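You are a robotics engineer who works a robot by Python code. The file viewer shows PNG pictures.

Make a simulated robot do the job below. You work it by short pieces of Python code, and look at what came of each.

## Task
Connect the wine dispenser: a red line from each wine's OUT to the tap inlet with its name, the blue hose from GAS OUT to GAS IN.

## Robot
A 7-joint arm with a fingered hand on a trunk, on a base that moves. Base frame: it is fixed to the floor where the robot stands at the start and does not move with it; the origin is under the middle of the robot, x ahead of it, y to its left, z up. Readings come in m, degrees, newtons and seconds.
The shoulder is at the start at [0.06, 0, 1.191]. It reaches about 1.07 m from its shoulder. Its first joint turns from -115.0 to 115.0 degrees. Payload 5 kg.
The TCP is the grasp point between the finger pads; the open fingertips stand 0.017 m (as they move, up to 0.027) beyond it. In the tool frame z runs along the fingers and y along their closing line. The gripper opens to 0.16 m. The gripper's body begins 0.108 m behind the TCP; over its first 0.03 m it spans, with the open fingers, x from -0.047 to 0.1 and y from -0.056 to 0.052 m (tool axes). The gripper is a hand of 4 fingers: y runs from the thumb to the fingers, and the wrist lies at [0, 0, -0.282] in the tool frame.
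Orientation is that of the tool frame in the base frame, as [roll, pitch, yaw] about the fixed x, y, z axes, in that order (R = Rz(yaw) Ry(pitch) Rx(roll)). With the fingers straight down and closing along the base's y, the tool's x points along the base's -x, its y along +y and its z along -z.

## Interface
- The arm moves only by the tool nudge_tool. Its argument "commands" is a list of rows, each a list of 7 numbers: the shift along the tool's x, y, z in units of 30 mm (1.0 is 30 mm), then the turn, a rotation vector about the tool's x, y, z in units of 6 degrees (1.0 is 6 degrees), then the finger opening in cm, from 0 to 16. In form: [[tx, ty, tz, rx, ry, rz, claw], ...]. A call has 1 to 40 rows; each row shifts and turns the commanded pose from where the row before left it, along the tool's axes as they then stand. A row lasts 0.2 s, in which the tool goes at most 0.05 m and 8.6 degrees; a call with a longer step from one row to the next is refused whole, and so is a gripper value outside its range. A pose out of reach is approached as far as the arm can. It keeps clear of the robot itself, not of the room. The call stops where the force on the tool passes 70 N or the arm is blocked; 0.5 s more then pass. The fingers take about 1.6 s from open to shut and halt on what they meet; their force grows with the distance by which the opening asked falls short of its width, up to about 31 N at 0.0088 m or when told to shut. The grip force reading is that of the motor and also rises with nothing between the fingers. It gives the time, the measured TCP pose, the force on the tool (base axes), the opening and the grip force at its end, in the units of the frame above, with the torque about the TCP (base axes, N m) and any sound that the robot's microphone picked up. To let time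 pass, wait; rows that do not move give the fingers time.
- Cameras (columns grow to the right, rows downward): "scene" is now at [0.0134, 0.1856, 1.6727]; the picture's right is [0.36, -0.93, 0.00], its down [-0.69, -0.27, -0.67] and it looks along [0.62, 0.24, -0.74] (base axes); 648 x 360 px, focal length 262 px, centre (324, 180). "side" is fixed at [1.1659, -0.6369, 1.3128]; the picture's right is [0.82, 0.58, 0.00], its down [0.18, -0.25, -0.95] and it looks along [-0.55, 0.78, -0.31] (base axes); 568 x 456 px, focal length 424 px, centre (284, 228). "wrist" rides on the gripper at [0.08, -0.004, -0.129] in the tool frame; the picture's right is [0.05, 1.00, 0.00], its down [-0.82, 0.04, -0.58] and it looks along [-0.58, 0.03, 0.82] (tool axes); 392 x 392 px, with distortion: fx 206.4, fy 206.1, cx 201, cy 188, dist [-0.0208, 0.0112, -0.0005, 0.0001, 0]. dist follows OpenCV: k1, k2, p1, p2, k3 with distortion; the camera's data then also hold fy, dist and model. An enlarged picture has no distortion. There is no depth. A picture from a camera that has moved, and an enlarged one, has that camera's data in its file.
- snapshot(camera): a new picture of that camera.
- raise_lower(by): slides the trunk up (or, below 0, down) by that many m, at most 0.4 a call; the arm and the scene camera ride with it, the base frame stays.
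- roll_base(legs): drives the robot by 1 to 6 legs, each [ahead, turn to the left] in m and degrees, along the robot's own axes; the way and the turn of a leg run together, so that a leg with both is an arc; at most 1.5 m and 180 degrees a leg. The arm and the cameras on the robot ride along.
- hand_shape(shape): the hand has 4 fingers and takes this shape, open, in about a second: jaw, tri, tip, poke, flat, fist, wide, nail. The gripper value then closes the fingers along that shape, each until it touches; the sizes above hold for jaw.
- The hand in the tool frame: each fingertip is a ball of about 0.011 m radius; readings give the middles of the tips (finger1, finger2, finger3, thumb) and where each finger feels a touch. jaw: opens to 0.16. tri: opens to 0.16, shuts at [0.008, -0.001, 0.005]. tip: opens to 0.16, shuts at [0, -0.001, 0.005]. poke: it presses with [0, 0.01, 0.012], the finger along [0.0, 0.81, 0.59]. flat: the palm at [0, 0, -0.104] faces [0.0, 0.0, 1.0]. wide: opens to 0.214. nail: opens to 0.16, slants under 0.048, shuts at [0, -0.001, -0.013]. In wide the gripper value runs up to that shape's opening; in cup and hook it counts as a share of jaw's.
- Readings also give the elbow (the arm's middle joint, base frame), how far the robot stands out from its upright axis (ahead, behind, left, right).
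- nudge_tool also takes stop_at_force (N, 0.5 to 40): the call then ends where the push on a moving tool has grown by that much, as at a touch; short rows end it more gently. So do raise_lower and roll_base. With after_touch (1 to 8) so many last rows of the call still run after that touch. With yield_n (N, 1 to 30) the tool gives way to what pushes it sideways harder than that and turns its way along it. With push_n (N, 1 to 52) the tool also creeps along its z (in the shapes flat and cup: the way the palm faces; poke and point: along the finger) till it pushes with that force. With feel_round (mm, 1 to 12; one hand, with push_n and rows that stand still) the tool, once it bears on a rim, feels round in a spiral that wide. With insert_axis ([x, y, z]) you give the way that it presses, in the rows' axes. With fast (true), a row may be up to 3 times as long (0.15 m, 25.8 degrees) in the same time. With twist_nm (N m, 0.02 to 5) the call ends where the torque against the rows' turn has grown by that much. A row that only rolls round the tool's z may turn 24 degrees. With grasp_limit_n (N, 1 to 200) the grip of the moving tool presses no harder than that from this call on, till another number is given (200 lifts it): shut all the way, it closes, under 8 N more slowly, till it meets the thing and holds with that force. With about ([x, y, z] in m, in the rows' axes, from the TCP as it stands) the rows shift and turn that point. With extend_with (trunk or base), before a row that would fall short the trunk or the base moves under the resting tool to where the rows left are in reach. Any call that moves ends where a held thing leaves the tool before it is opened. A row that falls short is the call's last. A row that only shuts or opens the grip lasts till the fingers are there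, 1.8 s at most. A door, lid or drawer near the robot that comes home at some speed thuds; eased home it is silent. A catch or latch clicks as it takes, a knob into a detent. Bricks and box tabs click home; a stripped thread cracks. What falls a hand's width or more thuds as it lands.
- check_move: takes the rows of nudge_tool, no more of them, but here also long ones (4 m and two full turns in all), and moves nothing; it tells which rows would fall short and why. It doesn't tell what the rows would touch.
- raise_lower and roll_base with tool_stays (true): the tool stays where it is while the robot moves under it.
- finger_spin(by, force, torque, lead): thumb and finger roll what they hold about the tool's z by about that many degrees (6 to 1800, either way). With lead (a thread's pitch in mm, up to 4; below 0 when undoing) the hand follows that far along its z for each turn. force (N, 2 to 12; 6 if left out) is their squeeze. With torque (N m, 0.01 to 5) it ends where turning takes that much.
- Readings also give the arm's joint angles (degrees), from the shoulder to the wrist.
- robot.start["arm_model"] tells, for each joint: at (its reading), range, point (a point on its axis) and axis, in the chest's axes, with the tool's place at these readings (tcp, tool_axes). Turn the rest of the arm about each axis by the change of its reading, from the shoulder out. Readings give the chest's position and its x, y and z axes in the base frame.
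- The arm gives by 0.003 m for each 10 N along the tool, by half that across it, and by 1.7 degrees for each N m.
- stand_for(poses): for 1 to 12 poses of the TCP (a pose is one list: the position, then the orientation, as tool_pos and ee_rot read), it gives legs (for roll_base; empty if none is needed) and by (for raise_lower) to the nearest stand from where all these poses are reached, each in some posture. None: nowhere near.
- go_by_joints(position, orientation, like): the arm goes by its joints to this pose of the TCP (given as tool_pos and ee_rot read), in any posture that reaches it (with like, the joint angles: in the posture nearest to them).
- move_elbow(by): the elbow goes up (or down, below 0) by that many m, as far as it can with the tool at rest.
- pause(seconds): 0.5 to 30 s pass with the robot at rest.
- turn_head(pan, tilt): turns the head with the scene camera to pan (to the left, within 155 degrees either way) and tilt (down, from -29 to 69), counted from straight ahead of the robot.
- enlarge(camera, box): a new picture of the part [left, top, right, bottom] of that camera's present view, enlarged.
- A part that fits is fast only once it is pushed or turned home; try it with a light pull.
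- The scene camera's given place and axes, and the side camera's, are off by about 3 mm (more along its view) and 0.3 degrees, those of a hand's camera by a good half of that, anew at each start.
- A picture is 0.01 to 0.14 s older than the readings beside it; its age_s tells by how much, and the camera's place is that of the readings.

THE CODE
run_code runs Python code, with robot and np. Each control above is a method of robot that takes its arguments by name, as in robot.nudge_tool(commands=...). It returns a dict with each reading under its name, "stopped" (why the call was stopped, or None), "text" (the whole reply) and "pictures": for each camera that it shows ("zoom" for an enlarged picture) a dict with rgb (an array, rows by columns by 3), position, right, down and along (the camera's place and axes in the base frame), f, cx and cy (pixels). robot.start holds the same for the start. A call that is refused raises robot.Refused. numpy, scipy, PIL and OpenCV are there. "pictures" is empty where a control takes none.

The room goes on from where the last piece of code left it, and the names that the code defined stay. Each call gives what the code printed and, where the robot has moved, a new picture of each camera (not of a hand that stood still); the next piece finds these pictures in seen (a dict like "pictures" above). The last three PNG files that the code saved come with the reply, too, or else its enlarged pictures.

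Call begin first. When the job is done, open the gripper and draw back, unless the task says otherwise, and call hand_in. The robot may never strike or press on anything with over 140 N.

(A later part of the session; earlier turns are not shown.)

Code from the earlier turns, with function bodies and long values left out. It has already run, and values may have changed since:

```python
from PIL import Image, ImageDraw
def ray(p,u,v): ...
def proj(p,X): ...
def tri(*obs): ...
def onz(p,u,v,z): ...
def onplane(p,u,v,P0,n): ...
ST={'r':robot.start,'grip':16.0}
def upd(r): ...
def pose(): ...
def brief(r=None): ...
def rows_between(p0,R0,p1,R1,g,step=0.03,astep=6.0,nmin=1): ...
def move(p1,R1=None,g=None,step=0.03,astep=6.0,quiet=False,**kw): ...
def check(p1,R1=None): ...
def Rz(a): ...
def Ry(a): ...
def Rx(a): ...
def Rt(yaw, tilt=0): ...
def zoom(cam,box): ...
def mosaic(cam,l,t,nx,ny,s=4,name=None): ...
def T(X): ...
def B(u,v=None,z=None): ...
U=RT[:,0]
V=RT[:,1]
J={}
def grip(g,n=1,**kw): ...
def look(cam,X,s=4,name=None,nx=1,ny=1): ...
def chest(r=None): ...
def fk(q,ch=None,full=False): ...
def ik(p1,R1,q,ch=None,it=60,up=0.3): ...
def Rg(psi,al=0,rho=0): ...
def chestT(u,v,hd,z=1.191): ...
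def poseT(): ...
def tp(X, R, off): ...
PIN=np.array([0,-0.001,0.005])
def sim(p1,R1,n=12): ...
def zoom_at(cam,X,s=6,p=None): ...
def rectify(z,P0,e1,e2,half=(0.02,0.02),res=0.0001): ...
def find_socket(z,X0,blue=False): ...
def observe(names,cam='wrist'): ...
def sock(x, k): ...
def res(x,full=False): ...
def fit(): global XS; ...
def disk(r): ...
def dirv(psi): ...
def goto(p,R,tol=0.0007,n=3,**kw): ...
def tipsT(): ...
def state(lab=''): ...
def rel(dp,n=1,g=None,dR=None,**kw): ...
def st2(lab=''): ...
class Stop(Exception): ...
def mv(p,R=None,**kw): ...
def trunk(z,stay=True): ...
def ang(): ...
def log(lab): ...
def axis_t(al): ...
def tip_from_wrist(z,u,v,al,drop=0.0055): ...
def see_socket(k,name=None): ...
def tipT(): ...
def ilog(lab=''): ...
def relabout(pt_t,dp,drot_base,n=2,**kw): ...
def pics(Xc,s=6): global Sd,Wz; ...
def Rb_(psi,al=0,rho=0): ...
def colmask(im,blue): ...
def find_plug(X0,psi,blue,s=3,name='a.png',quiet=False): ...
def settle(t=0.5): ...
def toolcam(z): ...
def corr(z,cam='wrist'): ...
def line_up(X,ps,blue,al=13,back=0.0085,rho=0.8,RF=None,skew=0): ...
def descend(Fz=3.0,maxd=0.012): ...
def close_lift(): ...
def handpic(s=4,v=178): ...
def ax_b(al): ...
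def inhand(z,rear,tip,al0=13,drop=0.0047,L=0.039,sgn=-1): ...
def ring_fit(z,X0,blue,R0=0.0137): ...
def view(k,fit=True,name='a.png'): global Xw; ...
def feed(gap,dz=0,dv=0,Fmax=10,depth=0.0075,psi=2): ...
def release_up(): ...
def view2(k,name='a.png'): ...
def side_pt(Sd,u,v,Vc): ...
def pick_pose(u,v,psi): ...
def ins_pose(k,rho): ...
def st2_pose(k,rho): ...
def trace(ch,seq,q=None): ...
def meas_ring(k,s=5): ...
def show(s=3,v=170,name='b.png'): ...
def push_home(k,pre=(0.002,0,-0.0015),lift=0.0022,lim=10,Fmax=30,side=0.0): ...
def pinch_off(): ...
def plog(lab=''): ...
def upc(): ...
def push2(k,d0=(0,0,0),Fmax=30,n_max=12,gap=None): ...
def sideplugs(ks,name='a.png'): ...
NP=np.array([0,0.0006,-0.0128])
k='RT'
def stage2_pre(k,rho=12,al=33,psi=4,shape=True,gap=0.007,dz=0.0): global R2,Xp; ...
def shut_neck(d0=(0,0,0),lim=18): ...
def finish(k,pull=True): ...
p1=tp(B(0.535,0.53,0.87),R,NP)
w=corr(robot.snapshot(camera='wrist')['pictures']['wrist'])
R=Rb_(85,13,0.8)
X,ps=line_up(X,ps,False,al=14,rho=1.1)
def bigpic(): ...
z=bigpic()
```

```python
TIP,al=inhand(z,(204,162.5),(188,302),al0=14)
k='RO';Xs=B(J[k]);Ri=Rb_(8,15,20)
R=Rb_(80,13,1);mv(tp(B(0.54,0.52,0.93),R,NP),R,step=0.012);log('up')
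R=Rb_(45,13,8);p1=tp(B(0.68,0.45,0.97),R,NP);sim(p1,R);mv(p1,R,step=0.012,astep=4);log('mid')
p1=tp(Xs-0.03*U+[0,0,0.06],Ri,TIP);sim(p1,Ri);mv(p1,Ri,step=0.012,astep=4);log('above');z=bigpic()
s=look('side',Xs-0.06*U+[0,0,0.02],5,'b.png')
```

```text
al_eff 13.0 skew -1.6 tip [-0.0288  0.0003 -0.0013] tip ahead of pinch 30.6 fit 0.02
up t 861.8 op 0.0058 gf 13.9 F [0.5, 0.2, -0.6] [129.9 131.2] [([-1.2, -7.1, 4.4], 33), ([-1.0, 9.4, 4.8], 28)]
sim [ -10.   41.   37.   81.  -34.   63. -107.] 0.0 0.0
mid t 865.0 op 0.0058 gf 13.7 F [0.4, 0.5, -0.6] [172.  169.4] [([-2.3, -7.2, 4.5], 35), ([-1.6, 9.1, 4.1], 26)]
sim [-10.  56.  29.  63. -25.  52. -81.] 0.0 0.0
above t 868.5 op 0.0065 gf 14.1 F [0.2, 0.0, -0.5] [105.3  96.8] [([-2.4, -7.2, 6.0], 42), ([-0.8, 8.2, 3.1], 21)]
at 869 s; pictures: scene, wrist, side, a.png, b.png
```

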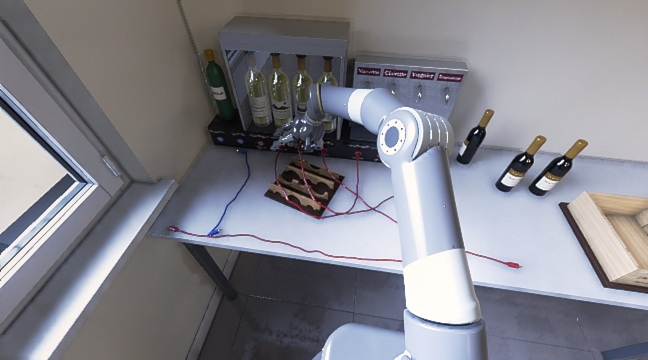

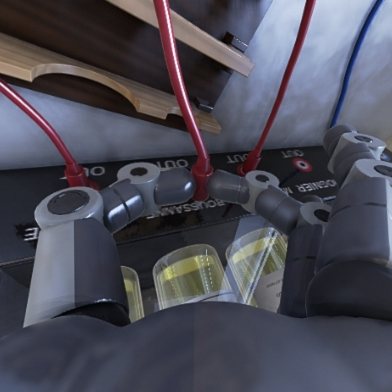

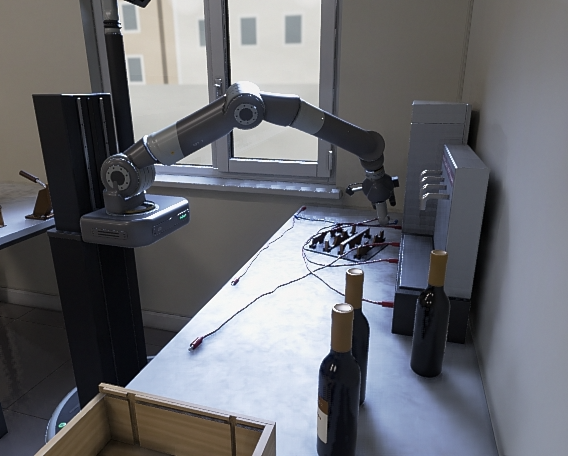

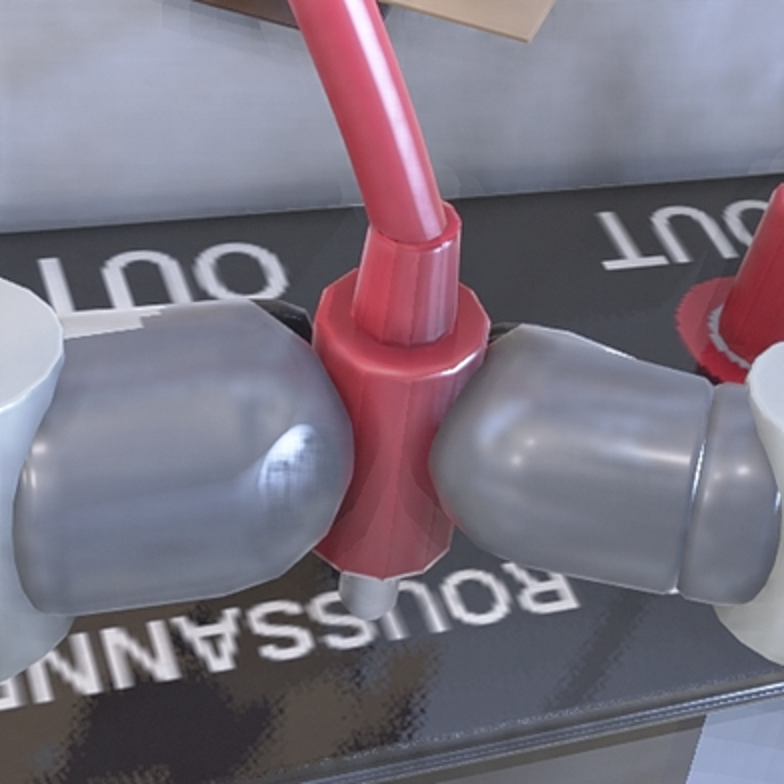

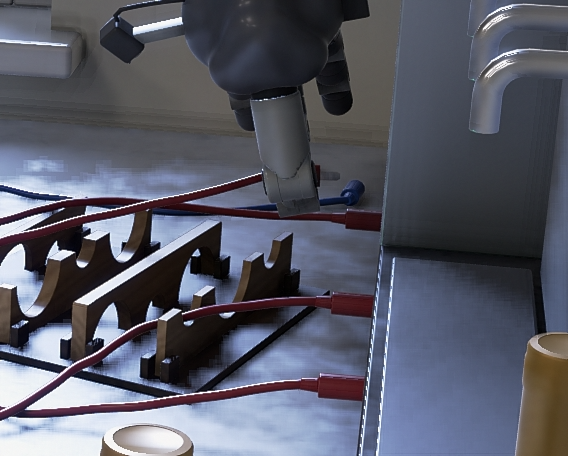

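```python
TIP,al=inhand(z,(200.5,162),(184,302),al0=14)
Ri=Rb_(10.5,16.5,20)
mv(tp(Xs-0.010*U+[0,0,0.03],Ri,TIP),Ri,step=0.008,stop_at_force=4)
mv(tp(Xs-0.009*U+[0,0,0.012],Ri,TIP),Ri,step=0.005,stop_at_force=3);ilog('12 above')
mv(tp(Xs-0.009*U+[0,0,0.003],Ri,TIP),Ri,step=0.003,stop_at_force=2.5);settle();ilog('pre');print(np.round(tipsT(),3),ST['r'].get('touch'))
view(k);s=look('side',Xs-0.06*U+[0,0,0.02],5,'b.png')
```

```text
al_eff 12.75 skew -1.9 tip [-0.0287 -0.0005 -0.0015] tip ahead of pinch 30.5 fit 0.05
12 above tip-sock [-8.3 -0.6 11.2] F [ 0.1 -0.9  1.2] M [ 0.01 -0.01  0.01] gf 13.9 op 0.0066 sp [0.095, 0.0055] [([-3.0, -7.2, 5.6], 41), ([-1.4, 9.8, 3.2], 20)]
pre tip-sock [-8.5 -0.2  5.3] F [-0.3  0.1 -0.4] M [ 0.03 -0.01  0.05] gf 14.0 op 0.0066 sp [0.095, 0.0055] [([-3.4, -7.7, 5.5], 40), ([-1.8, 10.1, 3.4], 21)]
[[0.812 0.515 0.856]
 [0.851 0.435 0.852]
 [0.87  0.519 0.873]
 [0.855 0.407 0.843]] [None, [-0.0035, 0.0055, -0.0062], None, [-0.0012, -0.0068, -0.0103]]
ring inliers 98 of 101
tip - ring (wrist) mm [-8.5  0.1  4.4] ring - J [ 0.  -0.3  0.9]
at 873 s; pictures: scene, wrist, side, a.png, b.png
```

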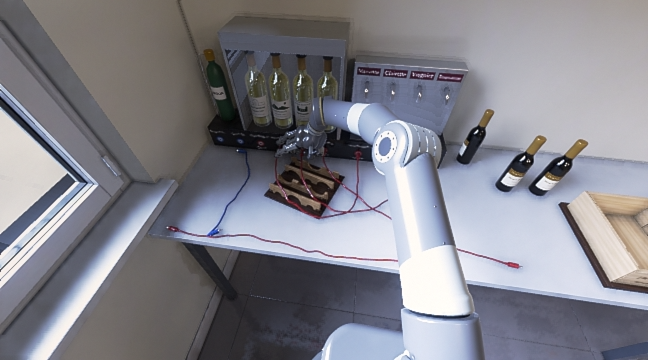

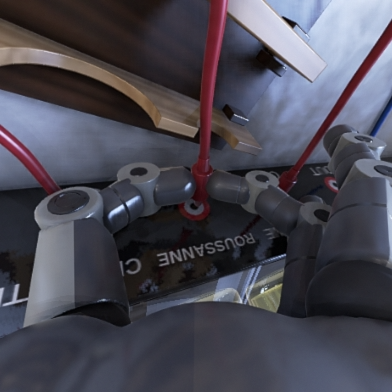

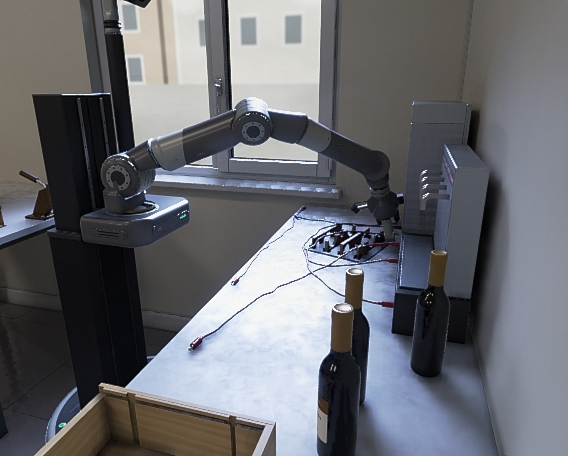

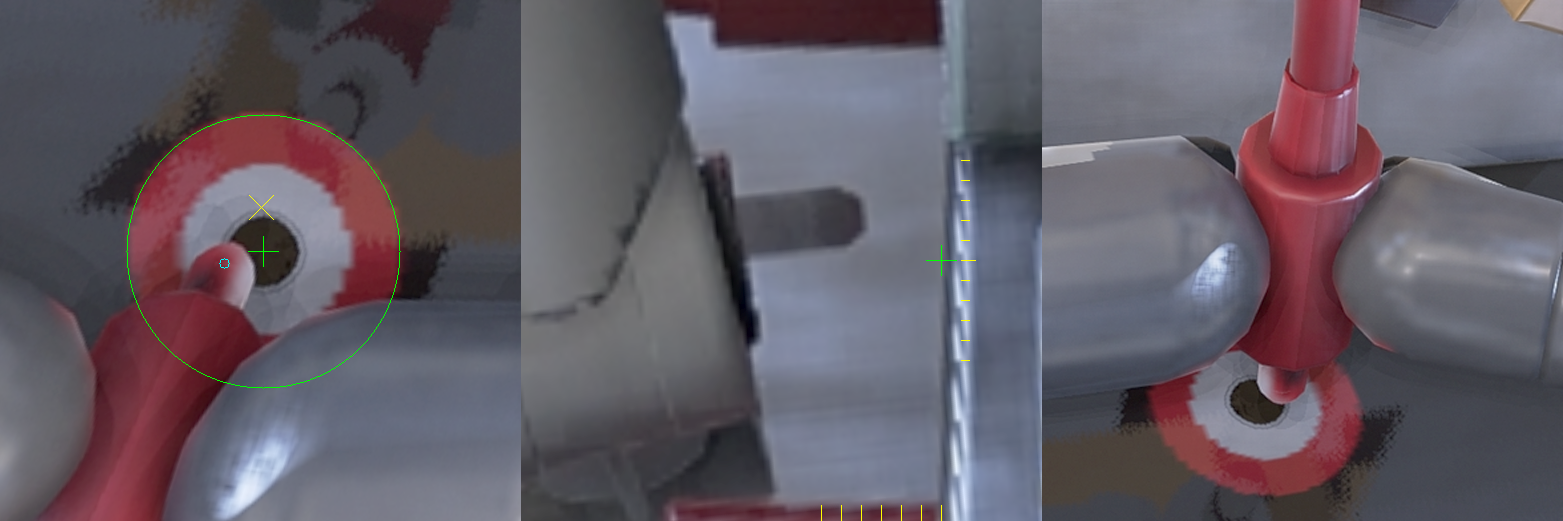

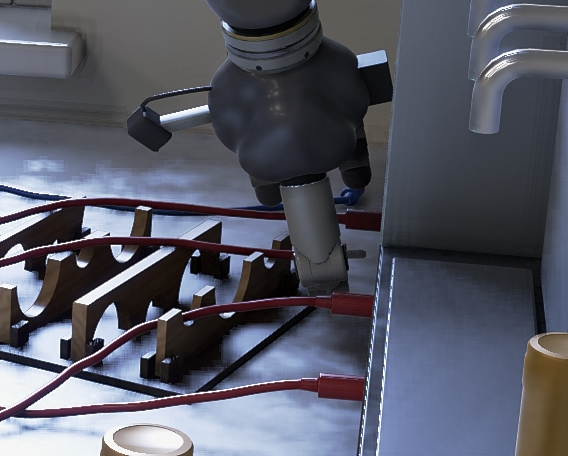

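```python
r=rel(B(0.0055,0.0004,-0.0045),3);settle();ilog('near');print(ST['r'].get('touch'));view(k)
```

```text
near tip-sock [-4.7 -0.9  0.2] F [-0.1  0.2  0.1] M [-0.03  0.02 -0.01] gf 14.2 op 0.0066 sp [0.095, 0.0055] [([-2.9, -6.5, 5.6], 44), ([-1.3, 9.9, 3.2], 19)]
[None, [-0.003, 0.0067, -0.0061], None, [-0.0007, -0.007, -0.0105]]
ring inliers 101 of 101
tip - ring (wrist) mm [-4.7 -0.4  0.5] ring - J [-0.  -0.5 -0.3]
at 875 s; pictures: scene, wrist, side, a.png
```

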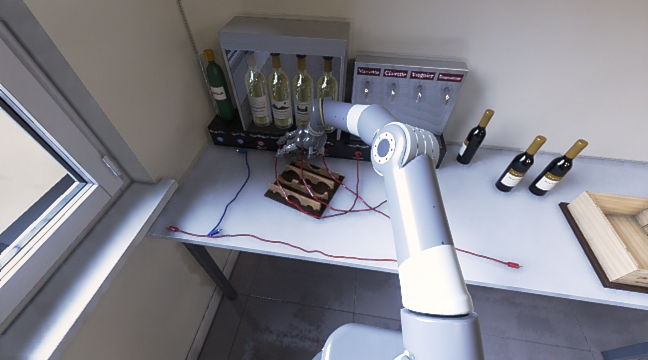

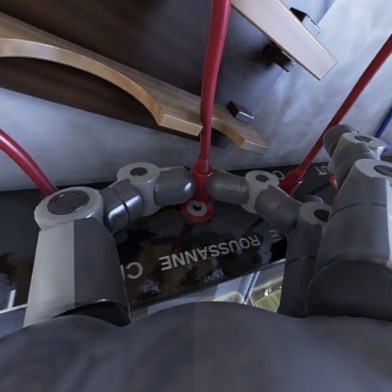

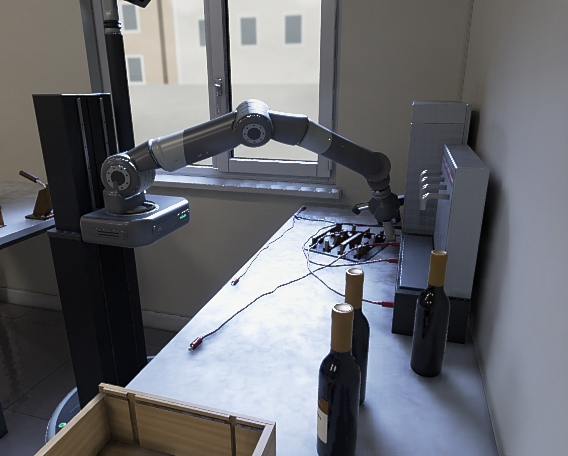

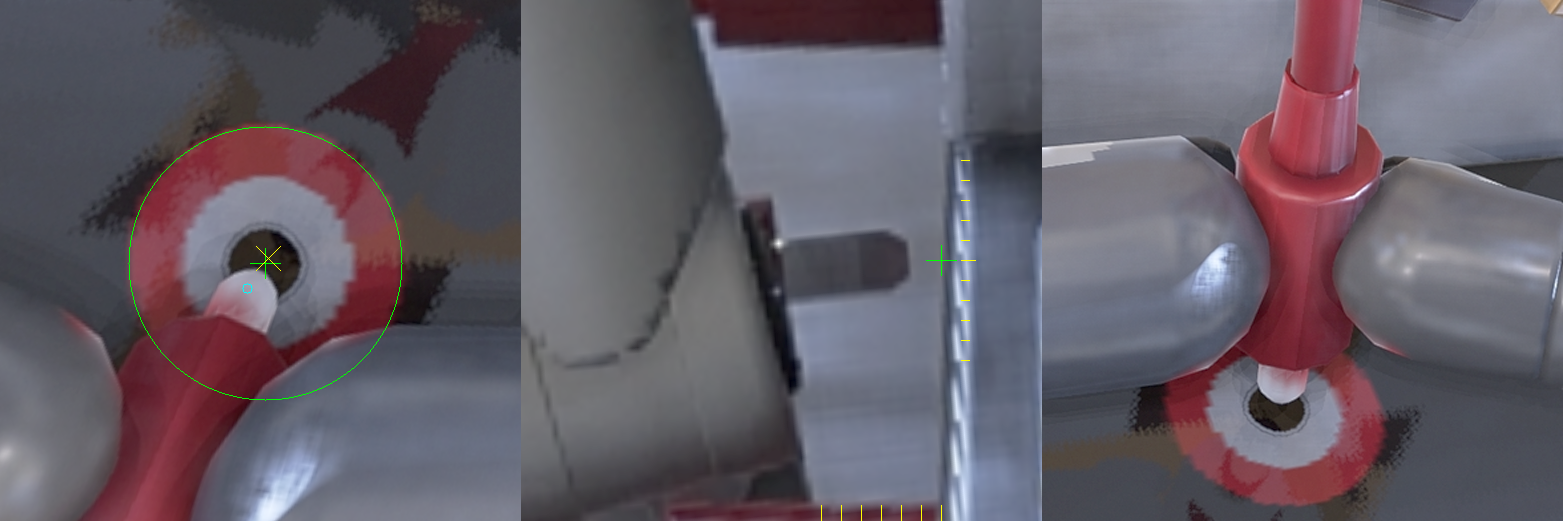

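```python
feed(0.004,dz=-0.0004,dv=0.0007,psi=3);view(k)
```

```text
0 depth 2.4 F [-0.5 -0.2  0.9] M [-0.08 -0.02 -0.04] gf 13.9 0.0066 [([-2.3, -7.1, 5.5], 40), ([-1.8, 9.8, 3.7], 23)] 
1 depth 3.2 F [-1.1  0.7  1.1] M [-0.13  0.01 -0.04] gf 15.7 0.0066 [([-3.4, -7.4, 5.3], 40), ([-1.3, 10.1, 4.3], 24)] 
2 depth 3.6 F [-4.2 -0.5 -0.3] M [-0.11 -0.02  0.12] gf 26.6 0.0066 [([-2.7, -6.8, 6.1], 44), ([-2.2, 8.3, 3.6], 27)] spare
3 depth 4.0 F [-7.3 -1.  -0.2] M [-0.07 -0.08  0.17] gf 31.0 0.006 [([-3.7, -7.2, 6.8], 47), ([-3.4, 8.0, 6.3], 42)] spare
4 depth 4.2 F [-7.9 -2.4 -0.8] M [ 0.02 -0.11  0.21] gf 30.6 0.0055 [([-3.9, -6.2, 6.5], 51), ([-2.8, 8.5, 5.9], 38)] spare
5 depth 5.4 F [-12.   -3.7   0.8] M [-0.08 -0.18  0.22] gf 31.0 0.0048 [([-2.3, -6.2, 6.0], 46), ([-3.3, 8.8, 7.0], 41)] spare
ring inliers 82 of 91
tip - ring (wrist) mm [ 4.7  1.6 -1. ] ring - J [-0.   0.4 -0.4]
at 878 s; pictures: scene, wrist, side, a.png
```

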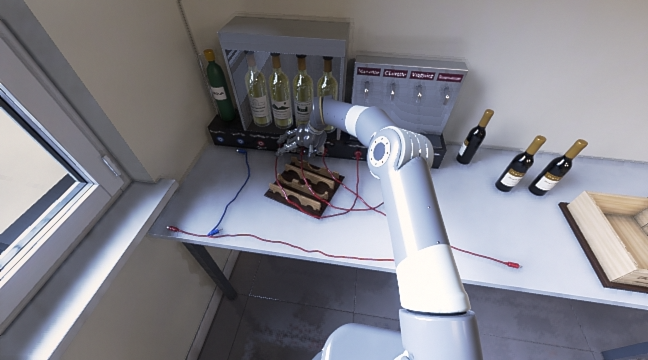

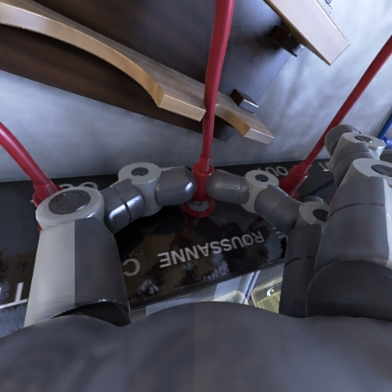

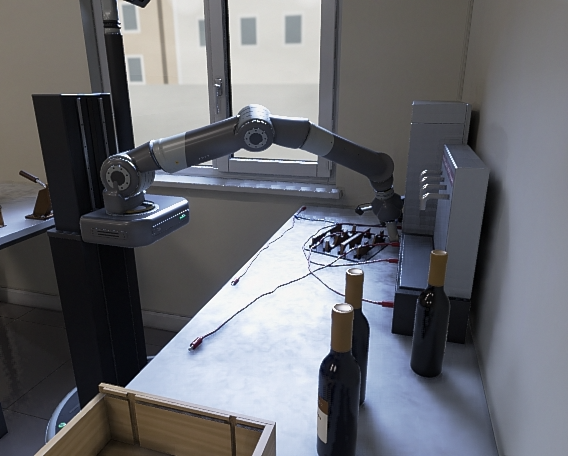

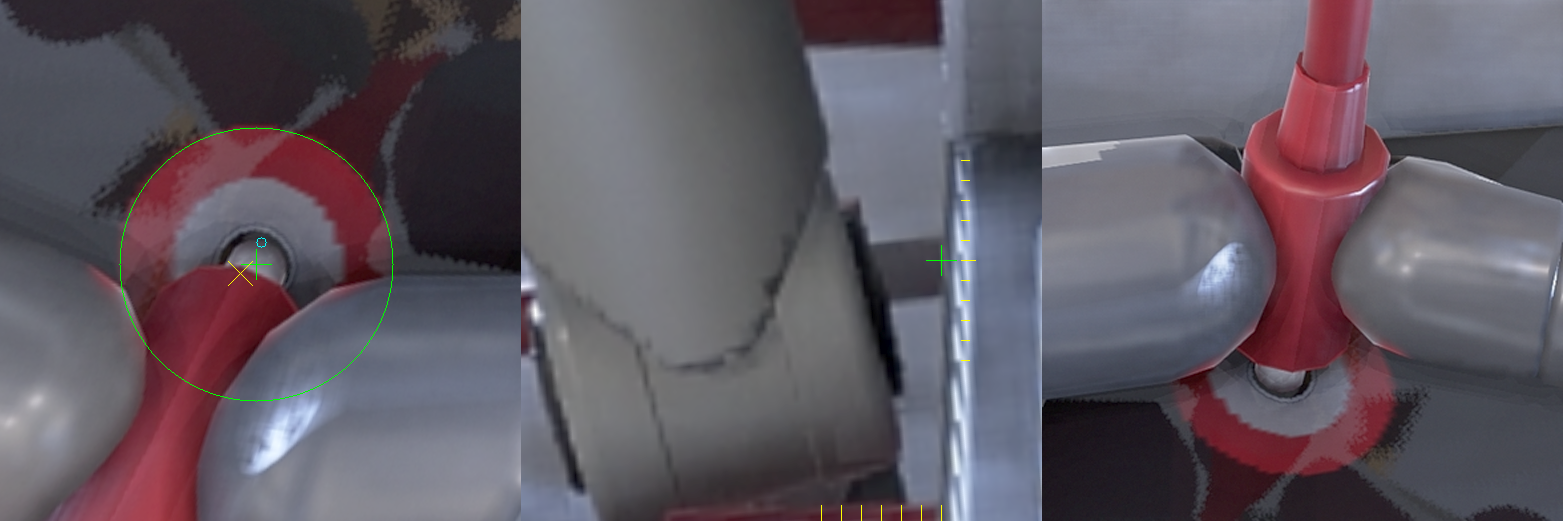

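```python
release_up();settle();sideplugs([k],'b.png')
R2=Rb_(4,31,20);sim(tp(Xs-0.07*U+[0,0,0.075],R2,PIN),R2);sim(tp(Xs-0.043*U,R2,PIN),R2)
stage2_pre(k,20,al=31,gap=0.007,dz=0.0005);print(ST['r']['joint angles'])
```

```text
open F [-1.31, 2.1, 2.56] [None, None, None, [0.0034, -0.0771, -0.0429]]
sim [-18.  42.  16.  86. -24.  21. -53.] 0.0 0.0
sim [-19.  51.  14.  81. -23.  16. -53.] 0.0 0.0
ring inliers 76 of 77
ring-J [ 0.  -0.2  1.2]
pre pinchC-sock [-42.3  -1.1  -0.1] F [-0.2  0.3  0.3] M [0.03 0.02 0.02] gf 0.1 op 0.0243 yc -1.4 ('no touch', None)  []
[-17.7, 51.0, 14.9, 80.9, -24.0, 15.7, -52.4]
at 892 s; pictures: scene, wrist, side, b.png, a.png
```

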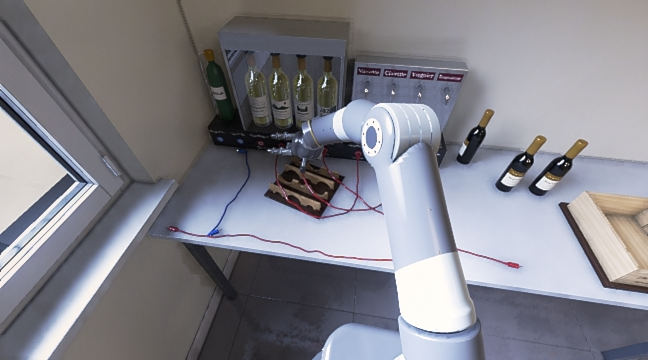

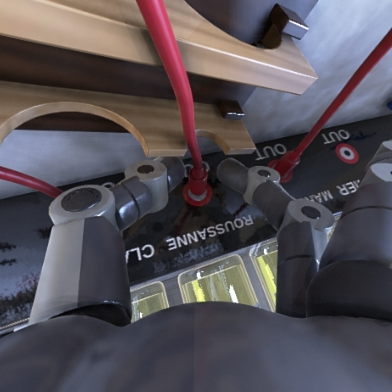

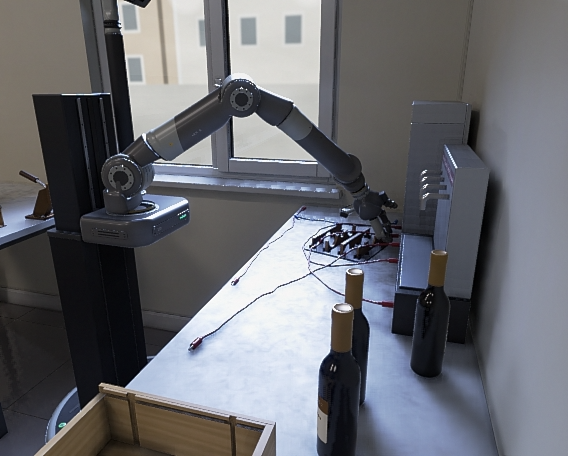

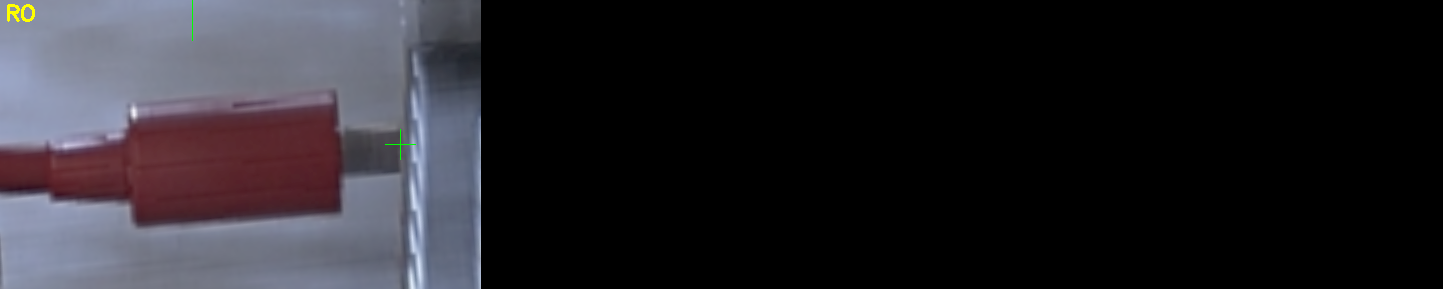

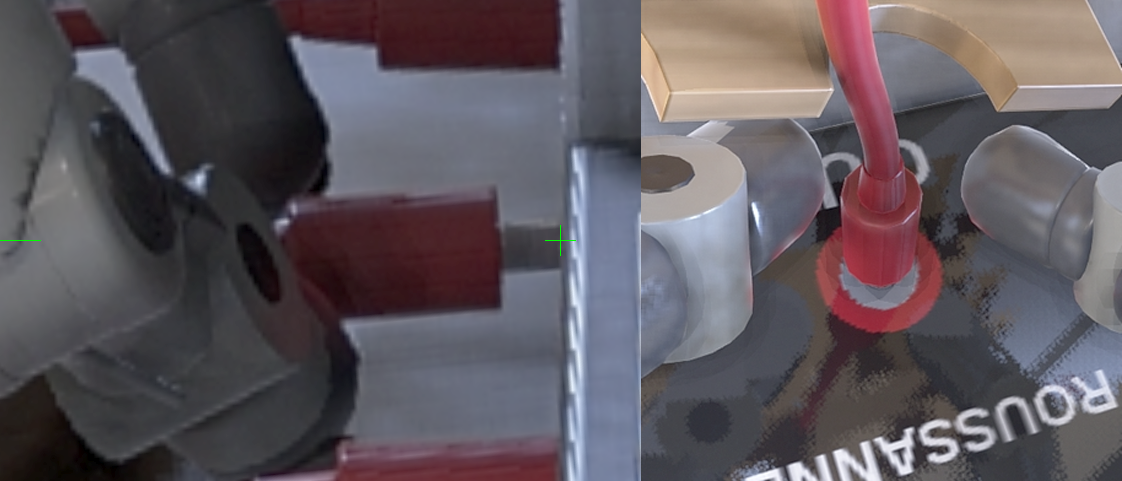

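```python
shut_neck((0.001,-0.0012,-0.0008))
r=rel(B(0,0.0016,0.0012),1);settle();plog('level');print(upc()[0]);view2(k)
```

```text
shut pinchC-sock [-41.7  -1.4  -1.5] F [-3.3 -0.4 -0.1] M [-0.01  0.01  0.  ] gf 10.5 op 0.0101 yc -2.8 [([-4.7, -5.7, 0.6], 40), ([-4.8, 9.2, 5.1], 37)]  []
   up -0.07 [1.8, -1.4, 1.6, -2.1, 1.8, -2.1]
firm pinchC-sock [-41.6  -1.5  -1.5] F [-3.3 -0.5 -0.2] M [-0.    0.02  0.  ] gf 17.8 op 0.0094 yc -2.4 [([-3.5, -5.4, 1.8], 36), ([-3.7, 6.8, 2.4], 33)]  []
level pinchC-sock [-41.7  -2.7   0.8] F [-2.7 -0.8 -0.1] M [ 0.01  0.06 -0.01] gf 18.5 op 0.009 yc -2.4 [([-2.2, -5.9, 1.8], 26), ([-5.0, 6.5, 3.3], 43)]  []
[-0.5, -0.4]
at 897 s; pictures: scene, wrist, side, a.png
```

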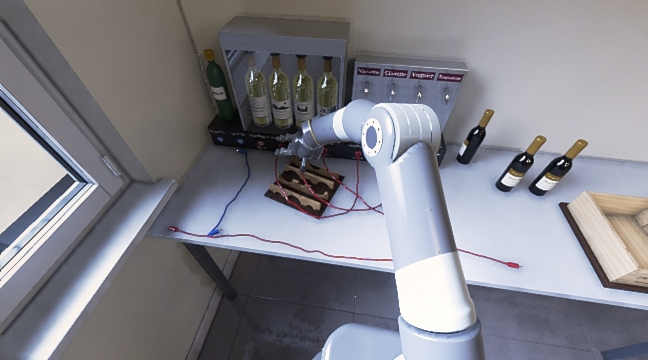

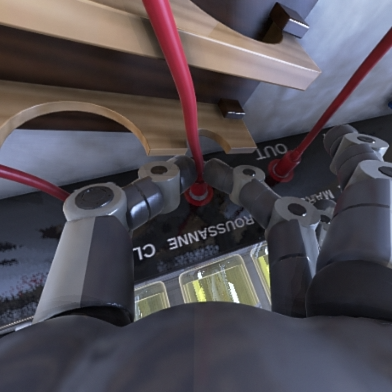

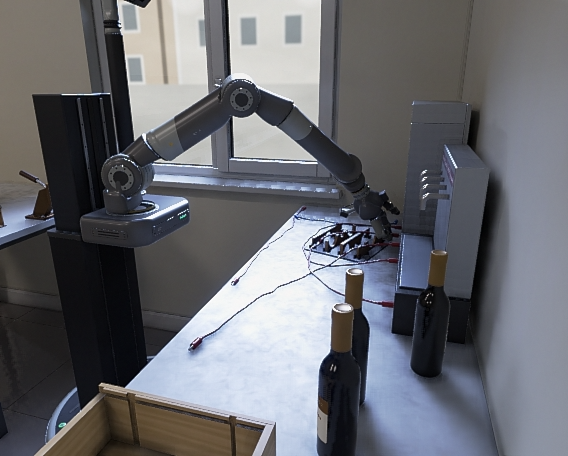

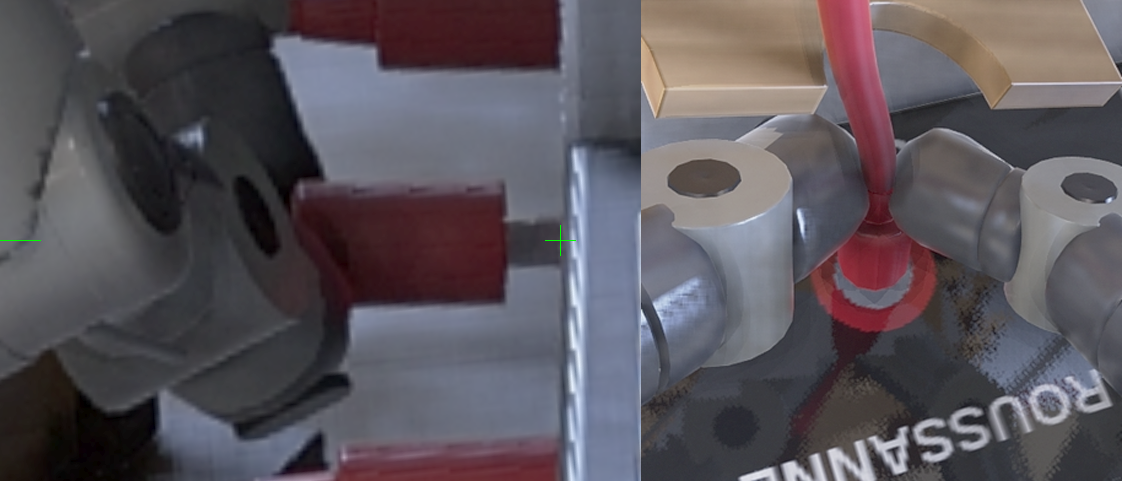

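```python
push2(k,(0,0.0005,0.0002),gap=0.008,Fmax=26)
```

```text
0 pinchC-sock [-40.4  -0.2  -0.6] F [-2.9 -1.4 -0.2] M [-0.04  0.06 -0.04] gf 17.8 op 0.0089 yc -2.4 [([-4.2, -6.6, 2.0], 35), ([-4.5, 7.1, 2.9], 37)]  []
   up [0.3, -0.3] adv 1.3
1 pinchC-sock [-40.3  -0.1  -0.4] F [-6.5 -1.9  0.9] M [-0.02  0.02 -0.08] gf 17.7 op 0.0089 yc -2.4 [([-2.7, -6.4, 1.2], 25), ([-5.1, 6.7, 2.5], 40)]  []
   up [0.3, 0.3] adv 1.4
2 pinchC-sock [-39.2   0.3  -2. ] F [-9.  -2.1  0.6] M [-0.02  0.04 -0.06] gf 18.3 op 0.0089 yc -2.4 [([-2.5, -5.1, 0.5], 27), ([-5.2, 6.4, 2.3], 42)]  []
   up [0.8, 0.5] adv 2.4
3 pinchC-sock [-38.6   0.5  -1.3] F [-9.8 -2.5 -0.5] M [-0.01  0.06 -0.12] gf 18.2 op 0.009 yc -2.4 [([-2.0, -6.7, 1.1], 19), ([-5.0, 6.1, 3.3], 44)]  []
   up [0.0, -0.4] adv 3.1
4 pinchC-sock [-37.4  -0.9  -1. ] F [-13.3  -3.1  -0.6] M [-0.01  0.06 -0.13] gf 18.5 op 0.009 yc -2.4 [([-2.1, -5.8, 0.3], 20), ([-5.3, 5.1, 2.9], 50)]  []
   up [0.8, 0.1] adv 4.3
5 pinchC-sock [-33.6   0.4  -0.8] F [-10.7  -2.6   0. ] M [-0.01  0.03 -0.11] gf 18.1 op 0.009 yc -2.4 [([-2.2, -6.9, 1.5], 21), ([-5.4, 7.7, 3.2], 39)]  []
   up [-0.2, -0.1] adv 8.1
6 pinchC-sock [-33.4   0.7  -0.7] F [-16.1  -2.9   0.5] M [-0.01  0.07 -0.14] gf 17.7 op 0.009 yc -2.4 [([-1.3, -5.5, 0.8], 16), ([-4.9, 5.0, 2.8], 48)]  []
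   up [-0.1, -0.1] adv 8.3
7 pinchC-sock [-33.5   0.7  -0.5] F [-19.5  -4.2   0.3] M [-0.02  0.11 -0.2 ] gf 18.0 op 0.0091 yc -2.4 [([-1.1, -7.9, 0.2], 8), ([-5.7, 5.3, 2.7], 50)]  []
   up [0.4, 0.4] adv 8.2
8 pinchC-sock [-33.3   1.   -0.5] F [-22.5  -5.5   1.3] M [-0.01  0.14 -0.22] gf 18.2 op 0.0094 yc -2.4 [([-1.6, -5.4, 0.2], 17), ([-5.1, 5.9, 2.9], 45)]  []
   up [0.6, -0.1] adv 8.4
9 pinchC-sock [-33.2   1.   -0.5] F [-26.4  -5.5   1.5] M [ 0.03  0.12 -0.17] gf 18.3 op 0.0095 yc -2.4 [([-2.1, -5.9, -0.2], 20), ([-5.0, 5.4, 2.8], 47)]  []
   up [1.2, -0.0] adv 8.5
at 903 s; pictures: scene, wrist, side, a.png
```

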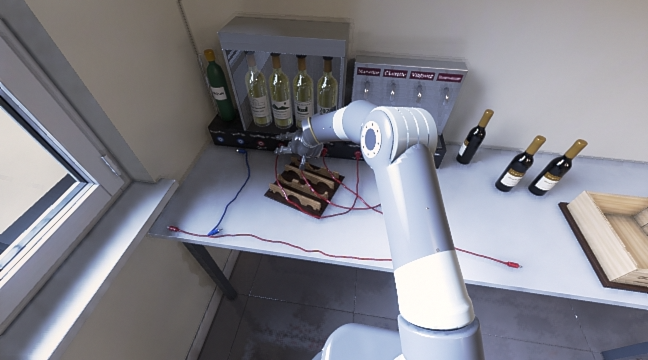

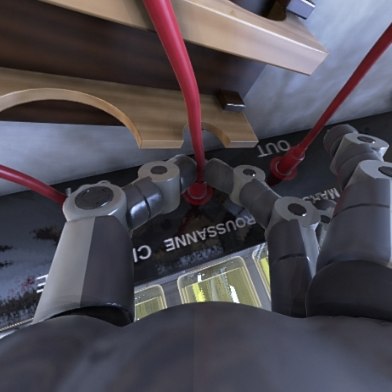

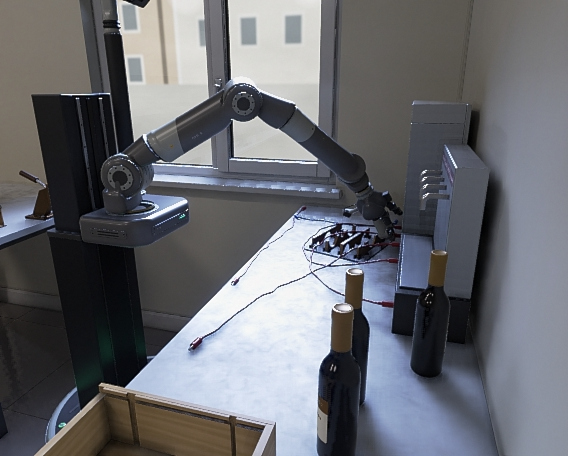

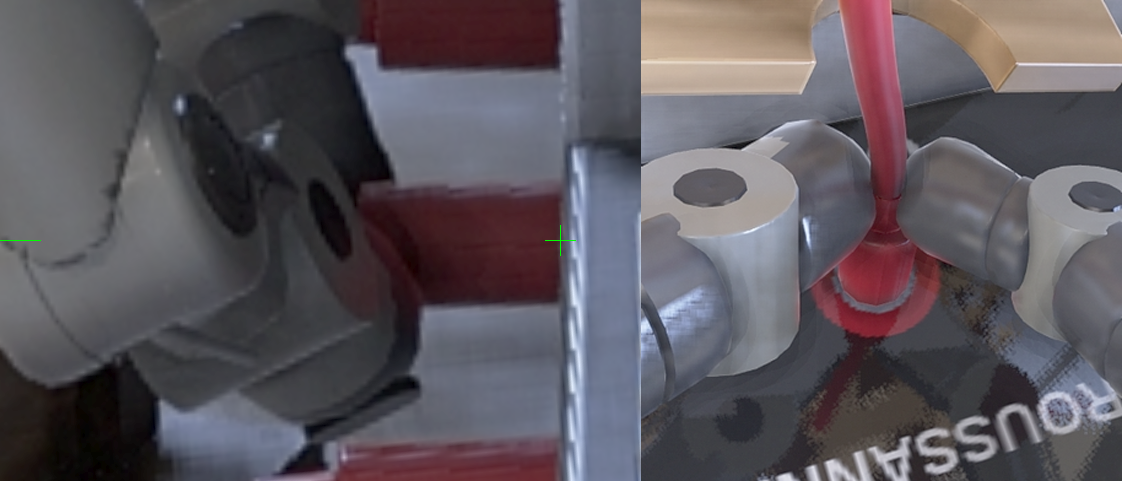

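```python
r=rel(-0.002*U,1);finish(k);sideplugs(['CO','RO','MO'],'b.png')
R=Rb_(0,12,3);p1=tp(B(0.66,0.25,0.99),R,PIN);sim(p1,R);mv(p1,R,step=0.02)
r=upd(robot.hand_shape(shape='nail'));r=grip(2.5)
R=Rb_(-50,8,1);p1=tp(B(0.58,-0.1,0.97),R,NP);sim(p1,R);mv(p1,R)
R=Rb_(-100,13,0.8);p1=tp(B(0.505,-0.307,0.868),R,NP);sim(p1,R);mv(p1,R);settle();brief()
X,ps=find_plug(B(0.505,-0.315,0.8072),-100,False)
```

```text
pull pinchC-sock [-33.9   1.1  -0.8] F [4.6 1.2 0.7] M [ 0.02 -0.02 -0.03] gf 17.9 op 0.0092 yc -2.4 [([-0.9, -6.0, 0.5], 10), ([-4.1, 6.4, 3.3], 39)]  []
sim [ -5.  18.  21. 104. -26.  55. -74.] 0.0 0.0
sim [ 16.  11.   2. 118. -19.  51. -66.] 0.0 0.0
sim [ 23.  27. -16. 115. -17.  38. -31.] 0.0 0.0
{'stopped': None, 'tool_pos': [0.5778, -0.13, 0.8558], 'ee_rot': [179.0, 13.1, 98.9], 'ft_force': [0.5, 0.0, 0.3], 'wrist_torque': [-0.01, 0.0, 0.0], 'opening': 0.0248, 'gripper_force': 0.0, 'joint angles': [22.8, 26.8, -15.7, 114.8, -17.4, 37.7, -31.5], 'elbow': [0.312, 0.0573, 1.4066]}
plug [ 0.5024 -0.2981  0.8072] psi -96.2 w 14.2 len 32.2
at 923 s; pictures: scene, wrist, side, b.png, a.png
```

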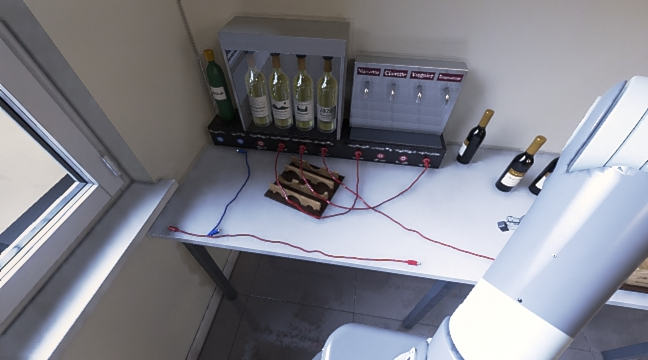

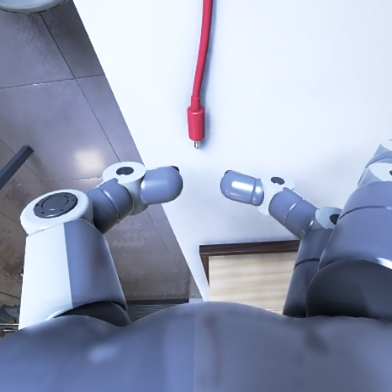

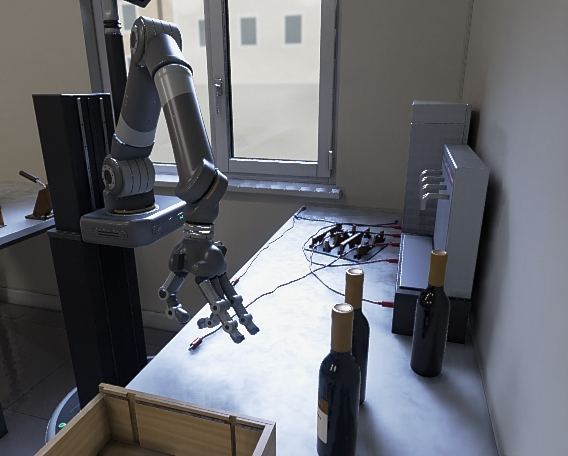

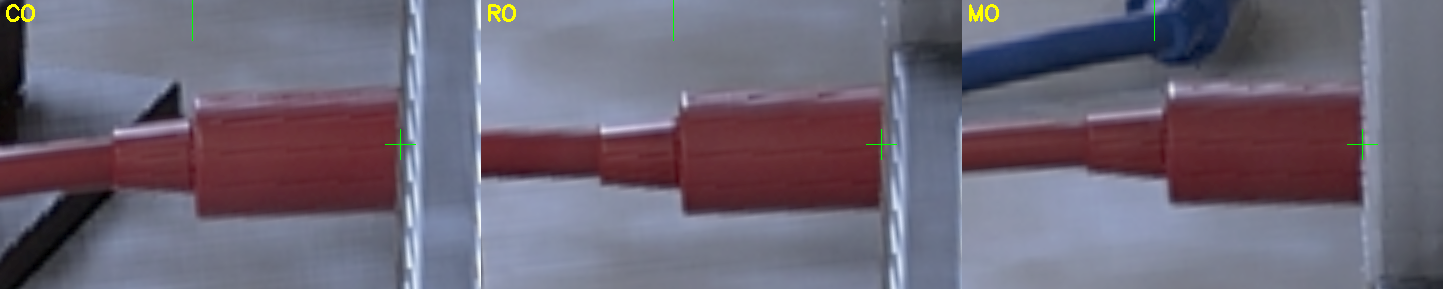

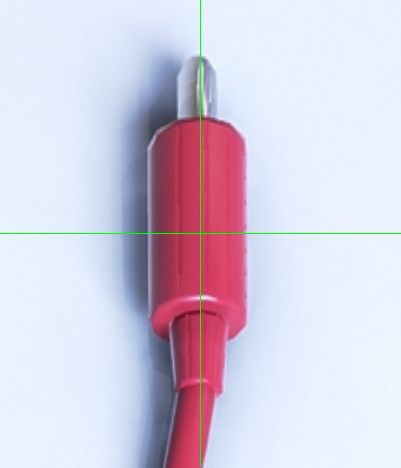

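```python
X,ps=line_up(X,ps,False,al=14,rho=1.1,back=0.009,skew=2)
r=grip(2.0);descend(3.5);z=show(name='c.png')
close_lift();z=bigpic()
```

```text
plug [ 0.5038 -0.3     0.8072] psi -95.9 w 14.6 len 36.2
plug [ 0.5041 -0.2989  0.8072] psi -95.8 w 14.6 len 37.6
residual mm [-0.   0.5]
down F [0.0, -0.4, 4.9] op 0.0205 gf 0.1 z [ 8.6 11.  23.2 11.1] tips [0.0007, 0.0212, -0.0122] [-0.0004, -0.0226, -0.0129] touch [[0.0324, 0.1247, -0.0055], [0.0062, 0.014, -0.0023], None, [0.0079, -0.0136, -0.0019]]
shut t 931.4 op 0.0098 gf 4.9 F [2.1, 1.0, 4.7] [12.  14.4] [([0.7, -9.3, 1.6], 11), ([1.8, 10.9, 5.9], 30)]
lift t 932.7 op 0.0088 gf 2.9 F [-1.4, 0.0, -0.1] [38.9 40.3] [([0.6, -9.5, 3.0], 18), ([-0.9, 9.8, 4.8], 26)]
full t 933.8 op 0.0067 gf 13.8 F [0.3, 0.5, -0.5] [39.8 40.1] [([0.9, -7.3, 2.7], 21), ([-2.2, 9.9, 4.6], 27)]
wait t 935.3 op 0.0067 gf 14.3 F [-0.7, 0.5, 0.6] [39.8 40.1] [([0.0, -7.2, 3.1], 23), ([-1.8, 10.0, 3.1], 20)]
at 935 s; pictures: scene, wrist, side, c.png, b.png, a.png
```

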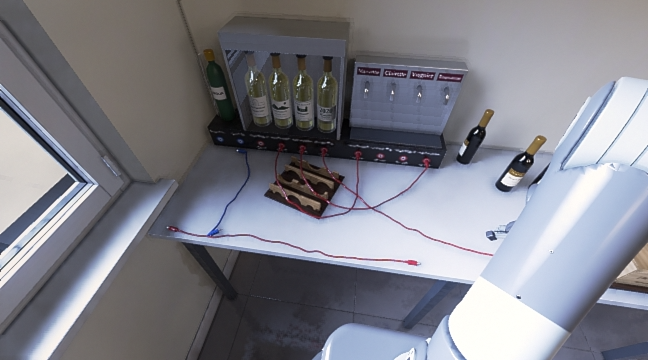

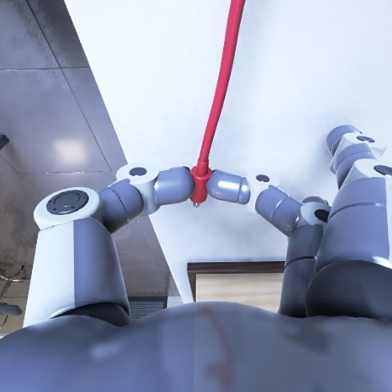

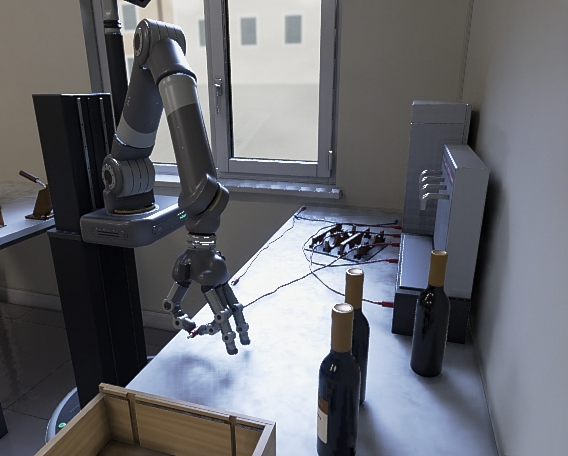

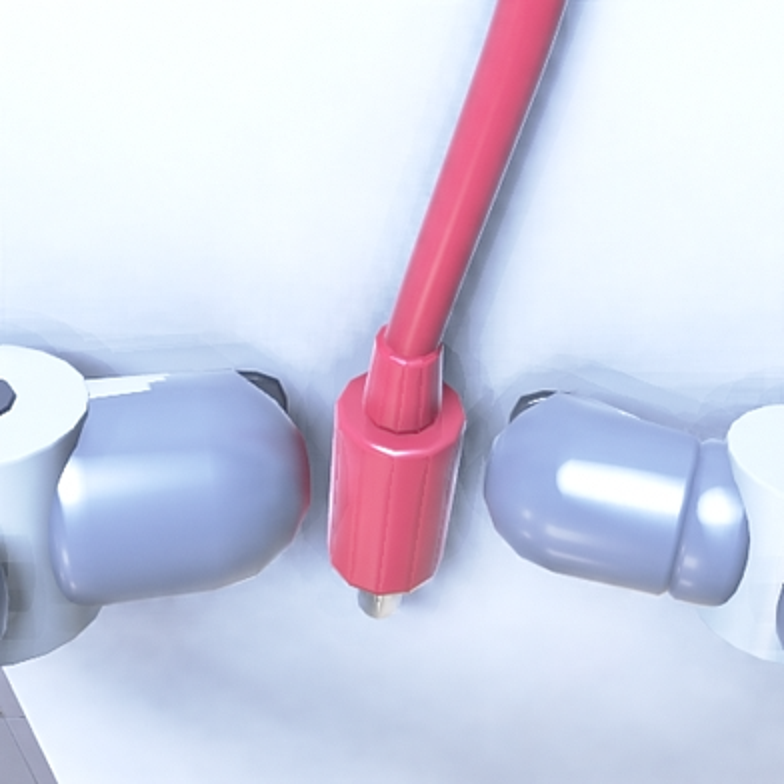

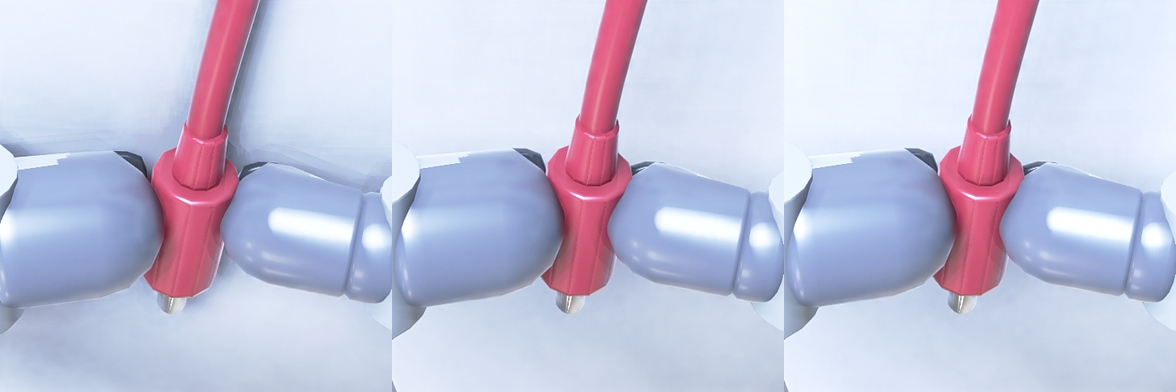

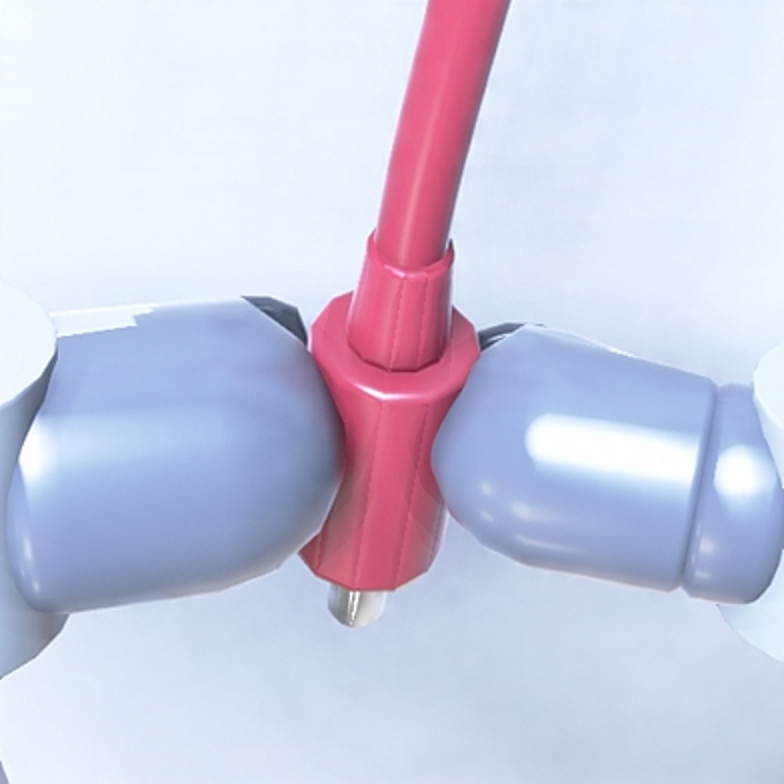

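```python
TIP,al=inhand(z,(197.5,173),(177,307),al0=14)
k='CT';Xs=B(J[k])
R=Rb_(-85,14,1);mv(tp(B(0.56,-0.26,0.90),R,NP),R,step=0.012);log('up')
R=Rb_(-30,14,6);p1=tp(B(0.72,-0.10,0.92),R,NP);sim(p1,R);mv(p1,R,step=0.012,astep=4);log('mid')
Ri=Rb_(9,14,16);p1=tp(Xs-0.04*U+[0,0,0.045],Ri,TIP);sim(p1,Ri);mv(p1,Ri,step=0.012,astep=4);log('above')
z=bigpic()
```

```text
al_eff 13.75 skew -3.4 tip [-0.0311 -0.0018 -0.0004] tip ahead of pinch 33.2 fit 0.09
up t 937.2 op 0.0066 gf 14.3 F [0.4, 0.9, 0.0] [100.3 100.8] [([1.0, -7.1, 3.1], 25), ([-1.5, 9.9, 3.8], 22)]
sim [ 23.  28.  12. 103. -17.  40. -79.] 0.0 0.0
mid t 941.6 op 0.0059 gf 13.6 F [0.0, -0.2, 0.3] [123.6 121.2] [([0.3, -7.0, 4.4], 32), ([-1.8, 9.9, 4.7], 27)]
sim [  20.   47.   30.   82.  -18.   51. -110.] 0.0 0.0
above t 946.2 op 0.0058 gf 14.2 F [-0.3, -0.1, -0.6] [94.2 86.7] [([-1.5, -6.9, 5.9], 41), ([-1.3, 9.5, 7.4], 38)]
at 946 s; pictures: scene, wrist, side, a.png
```

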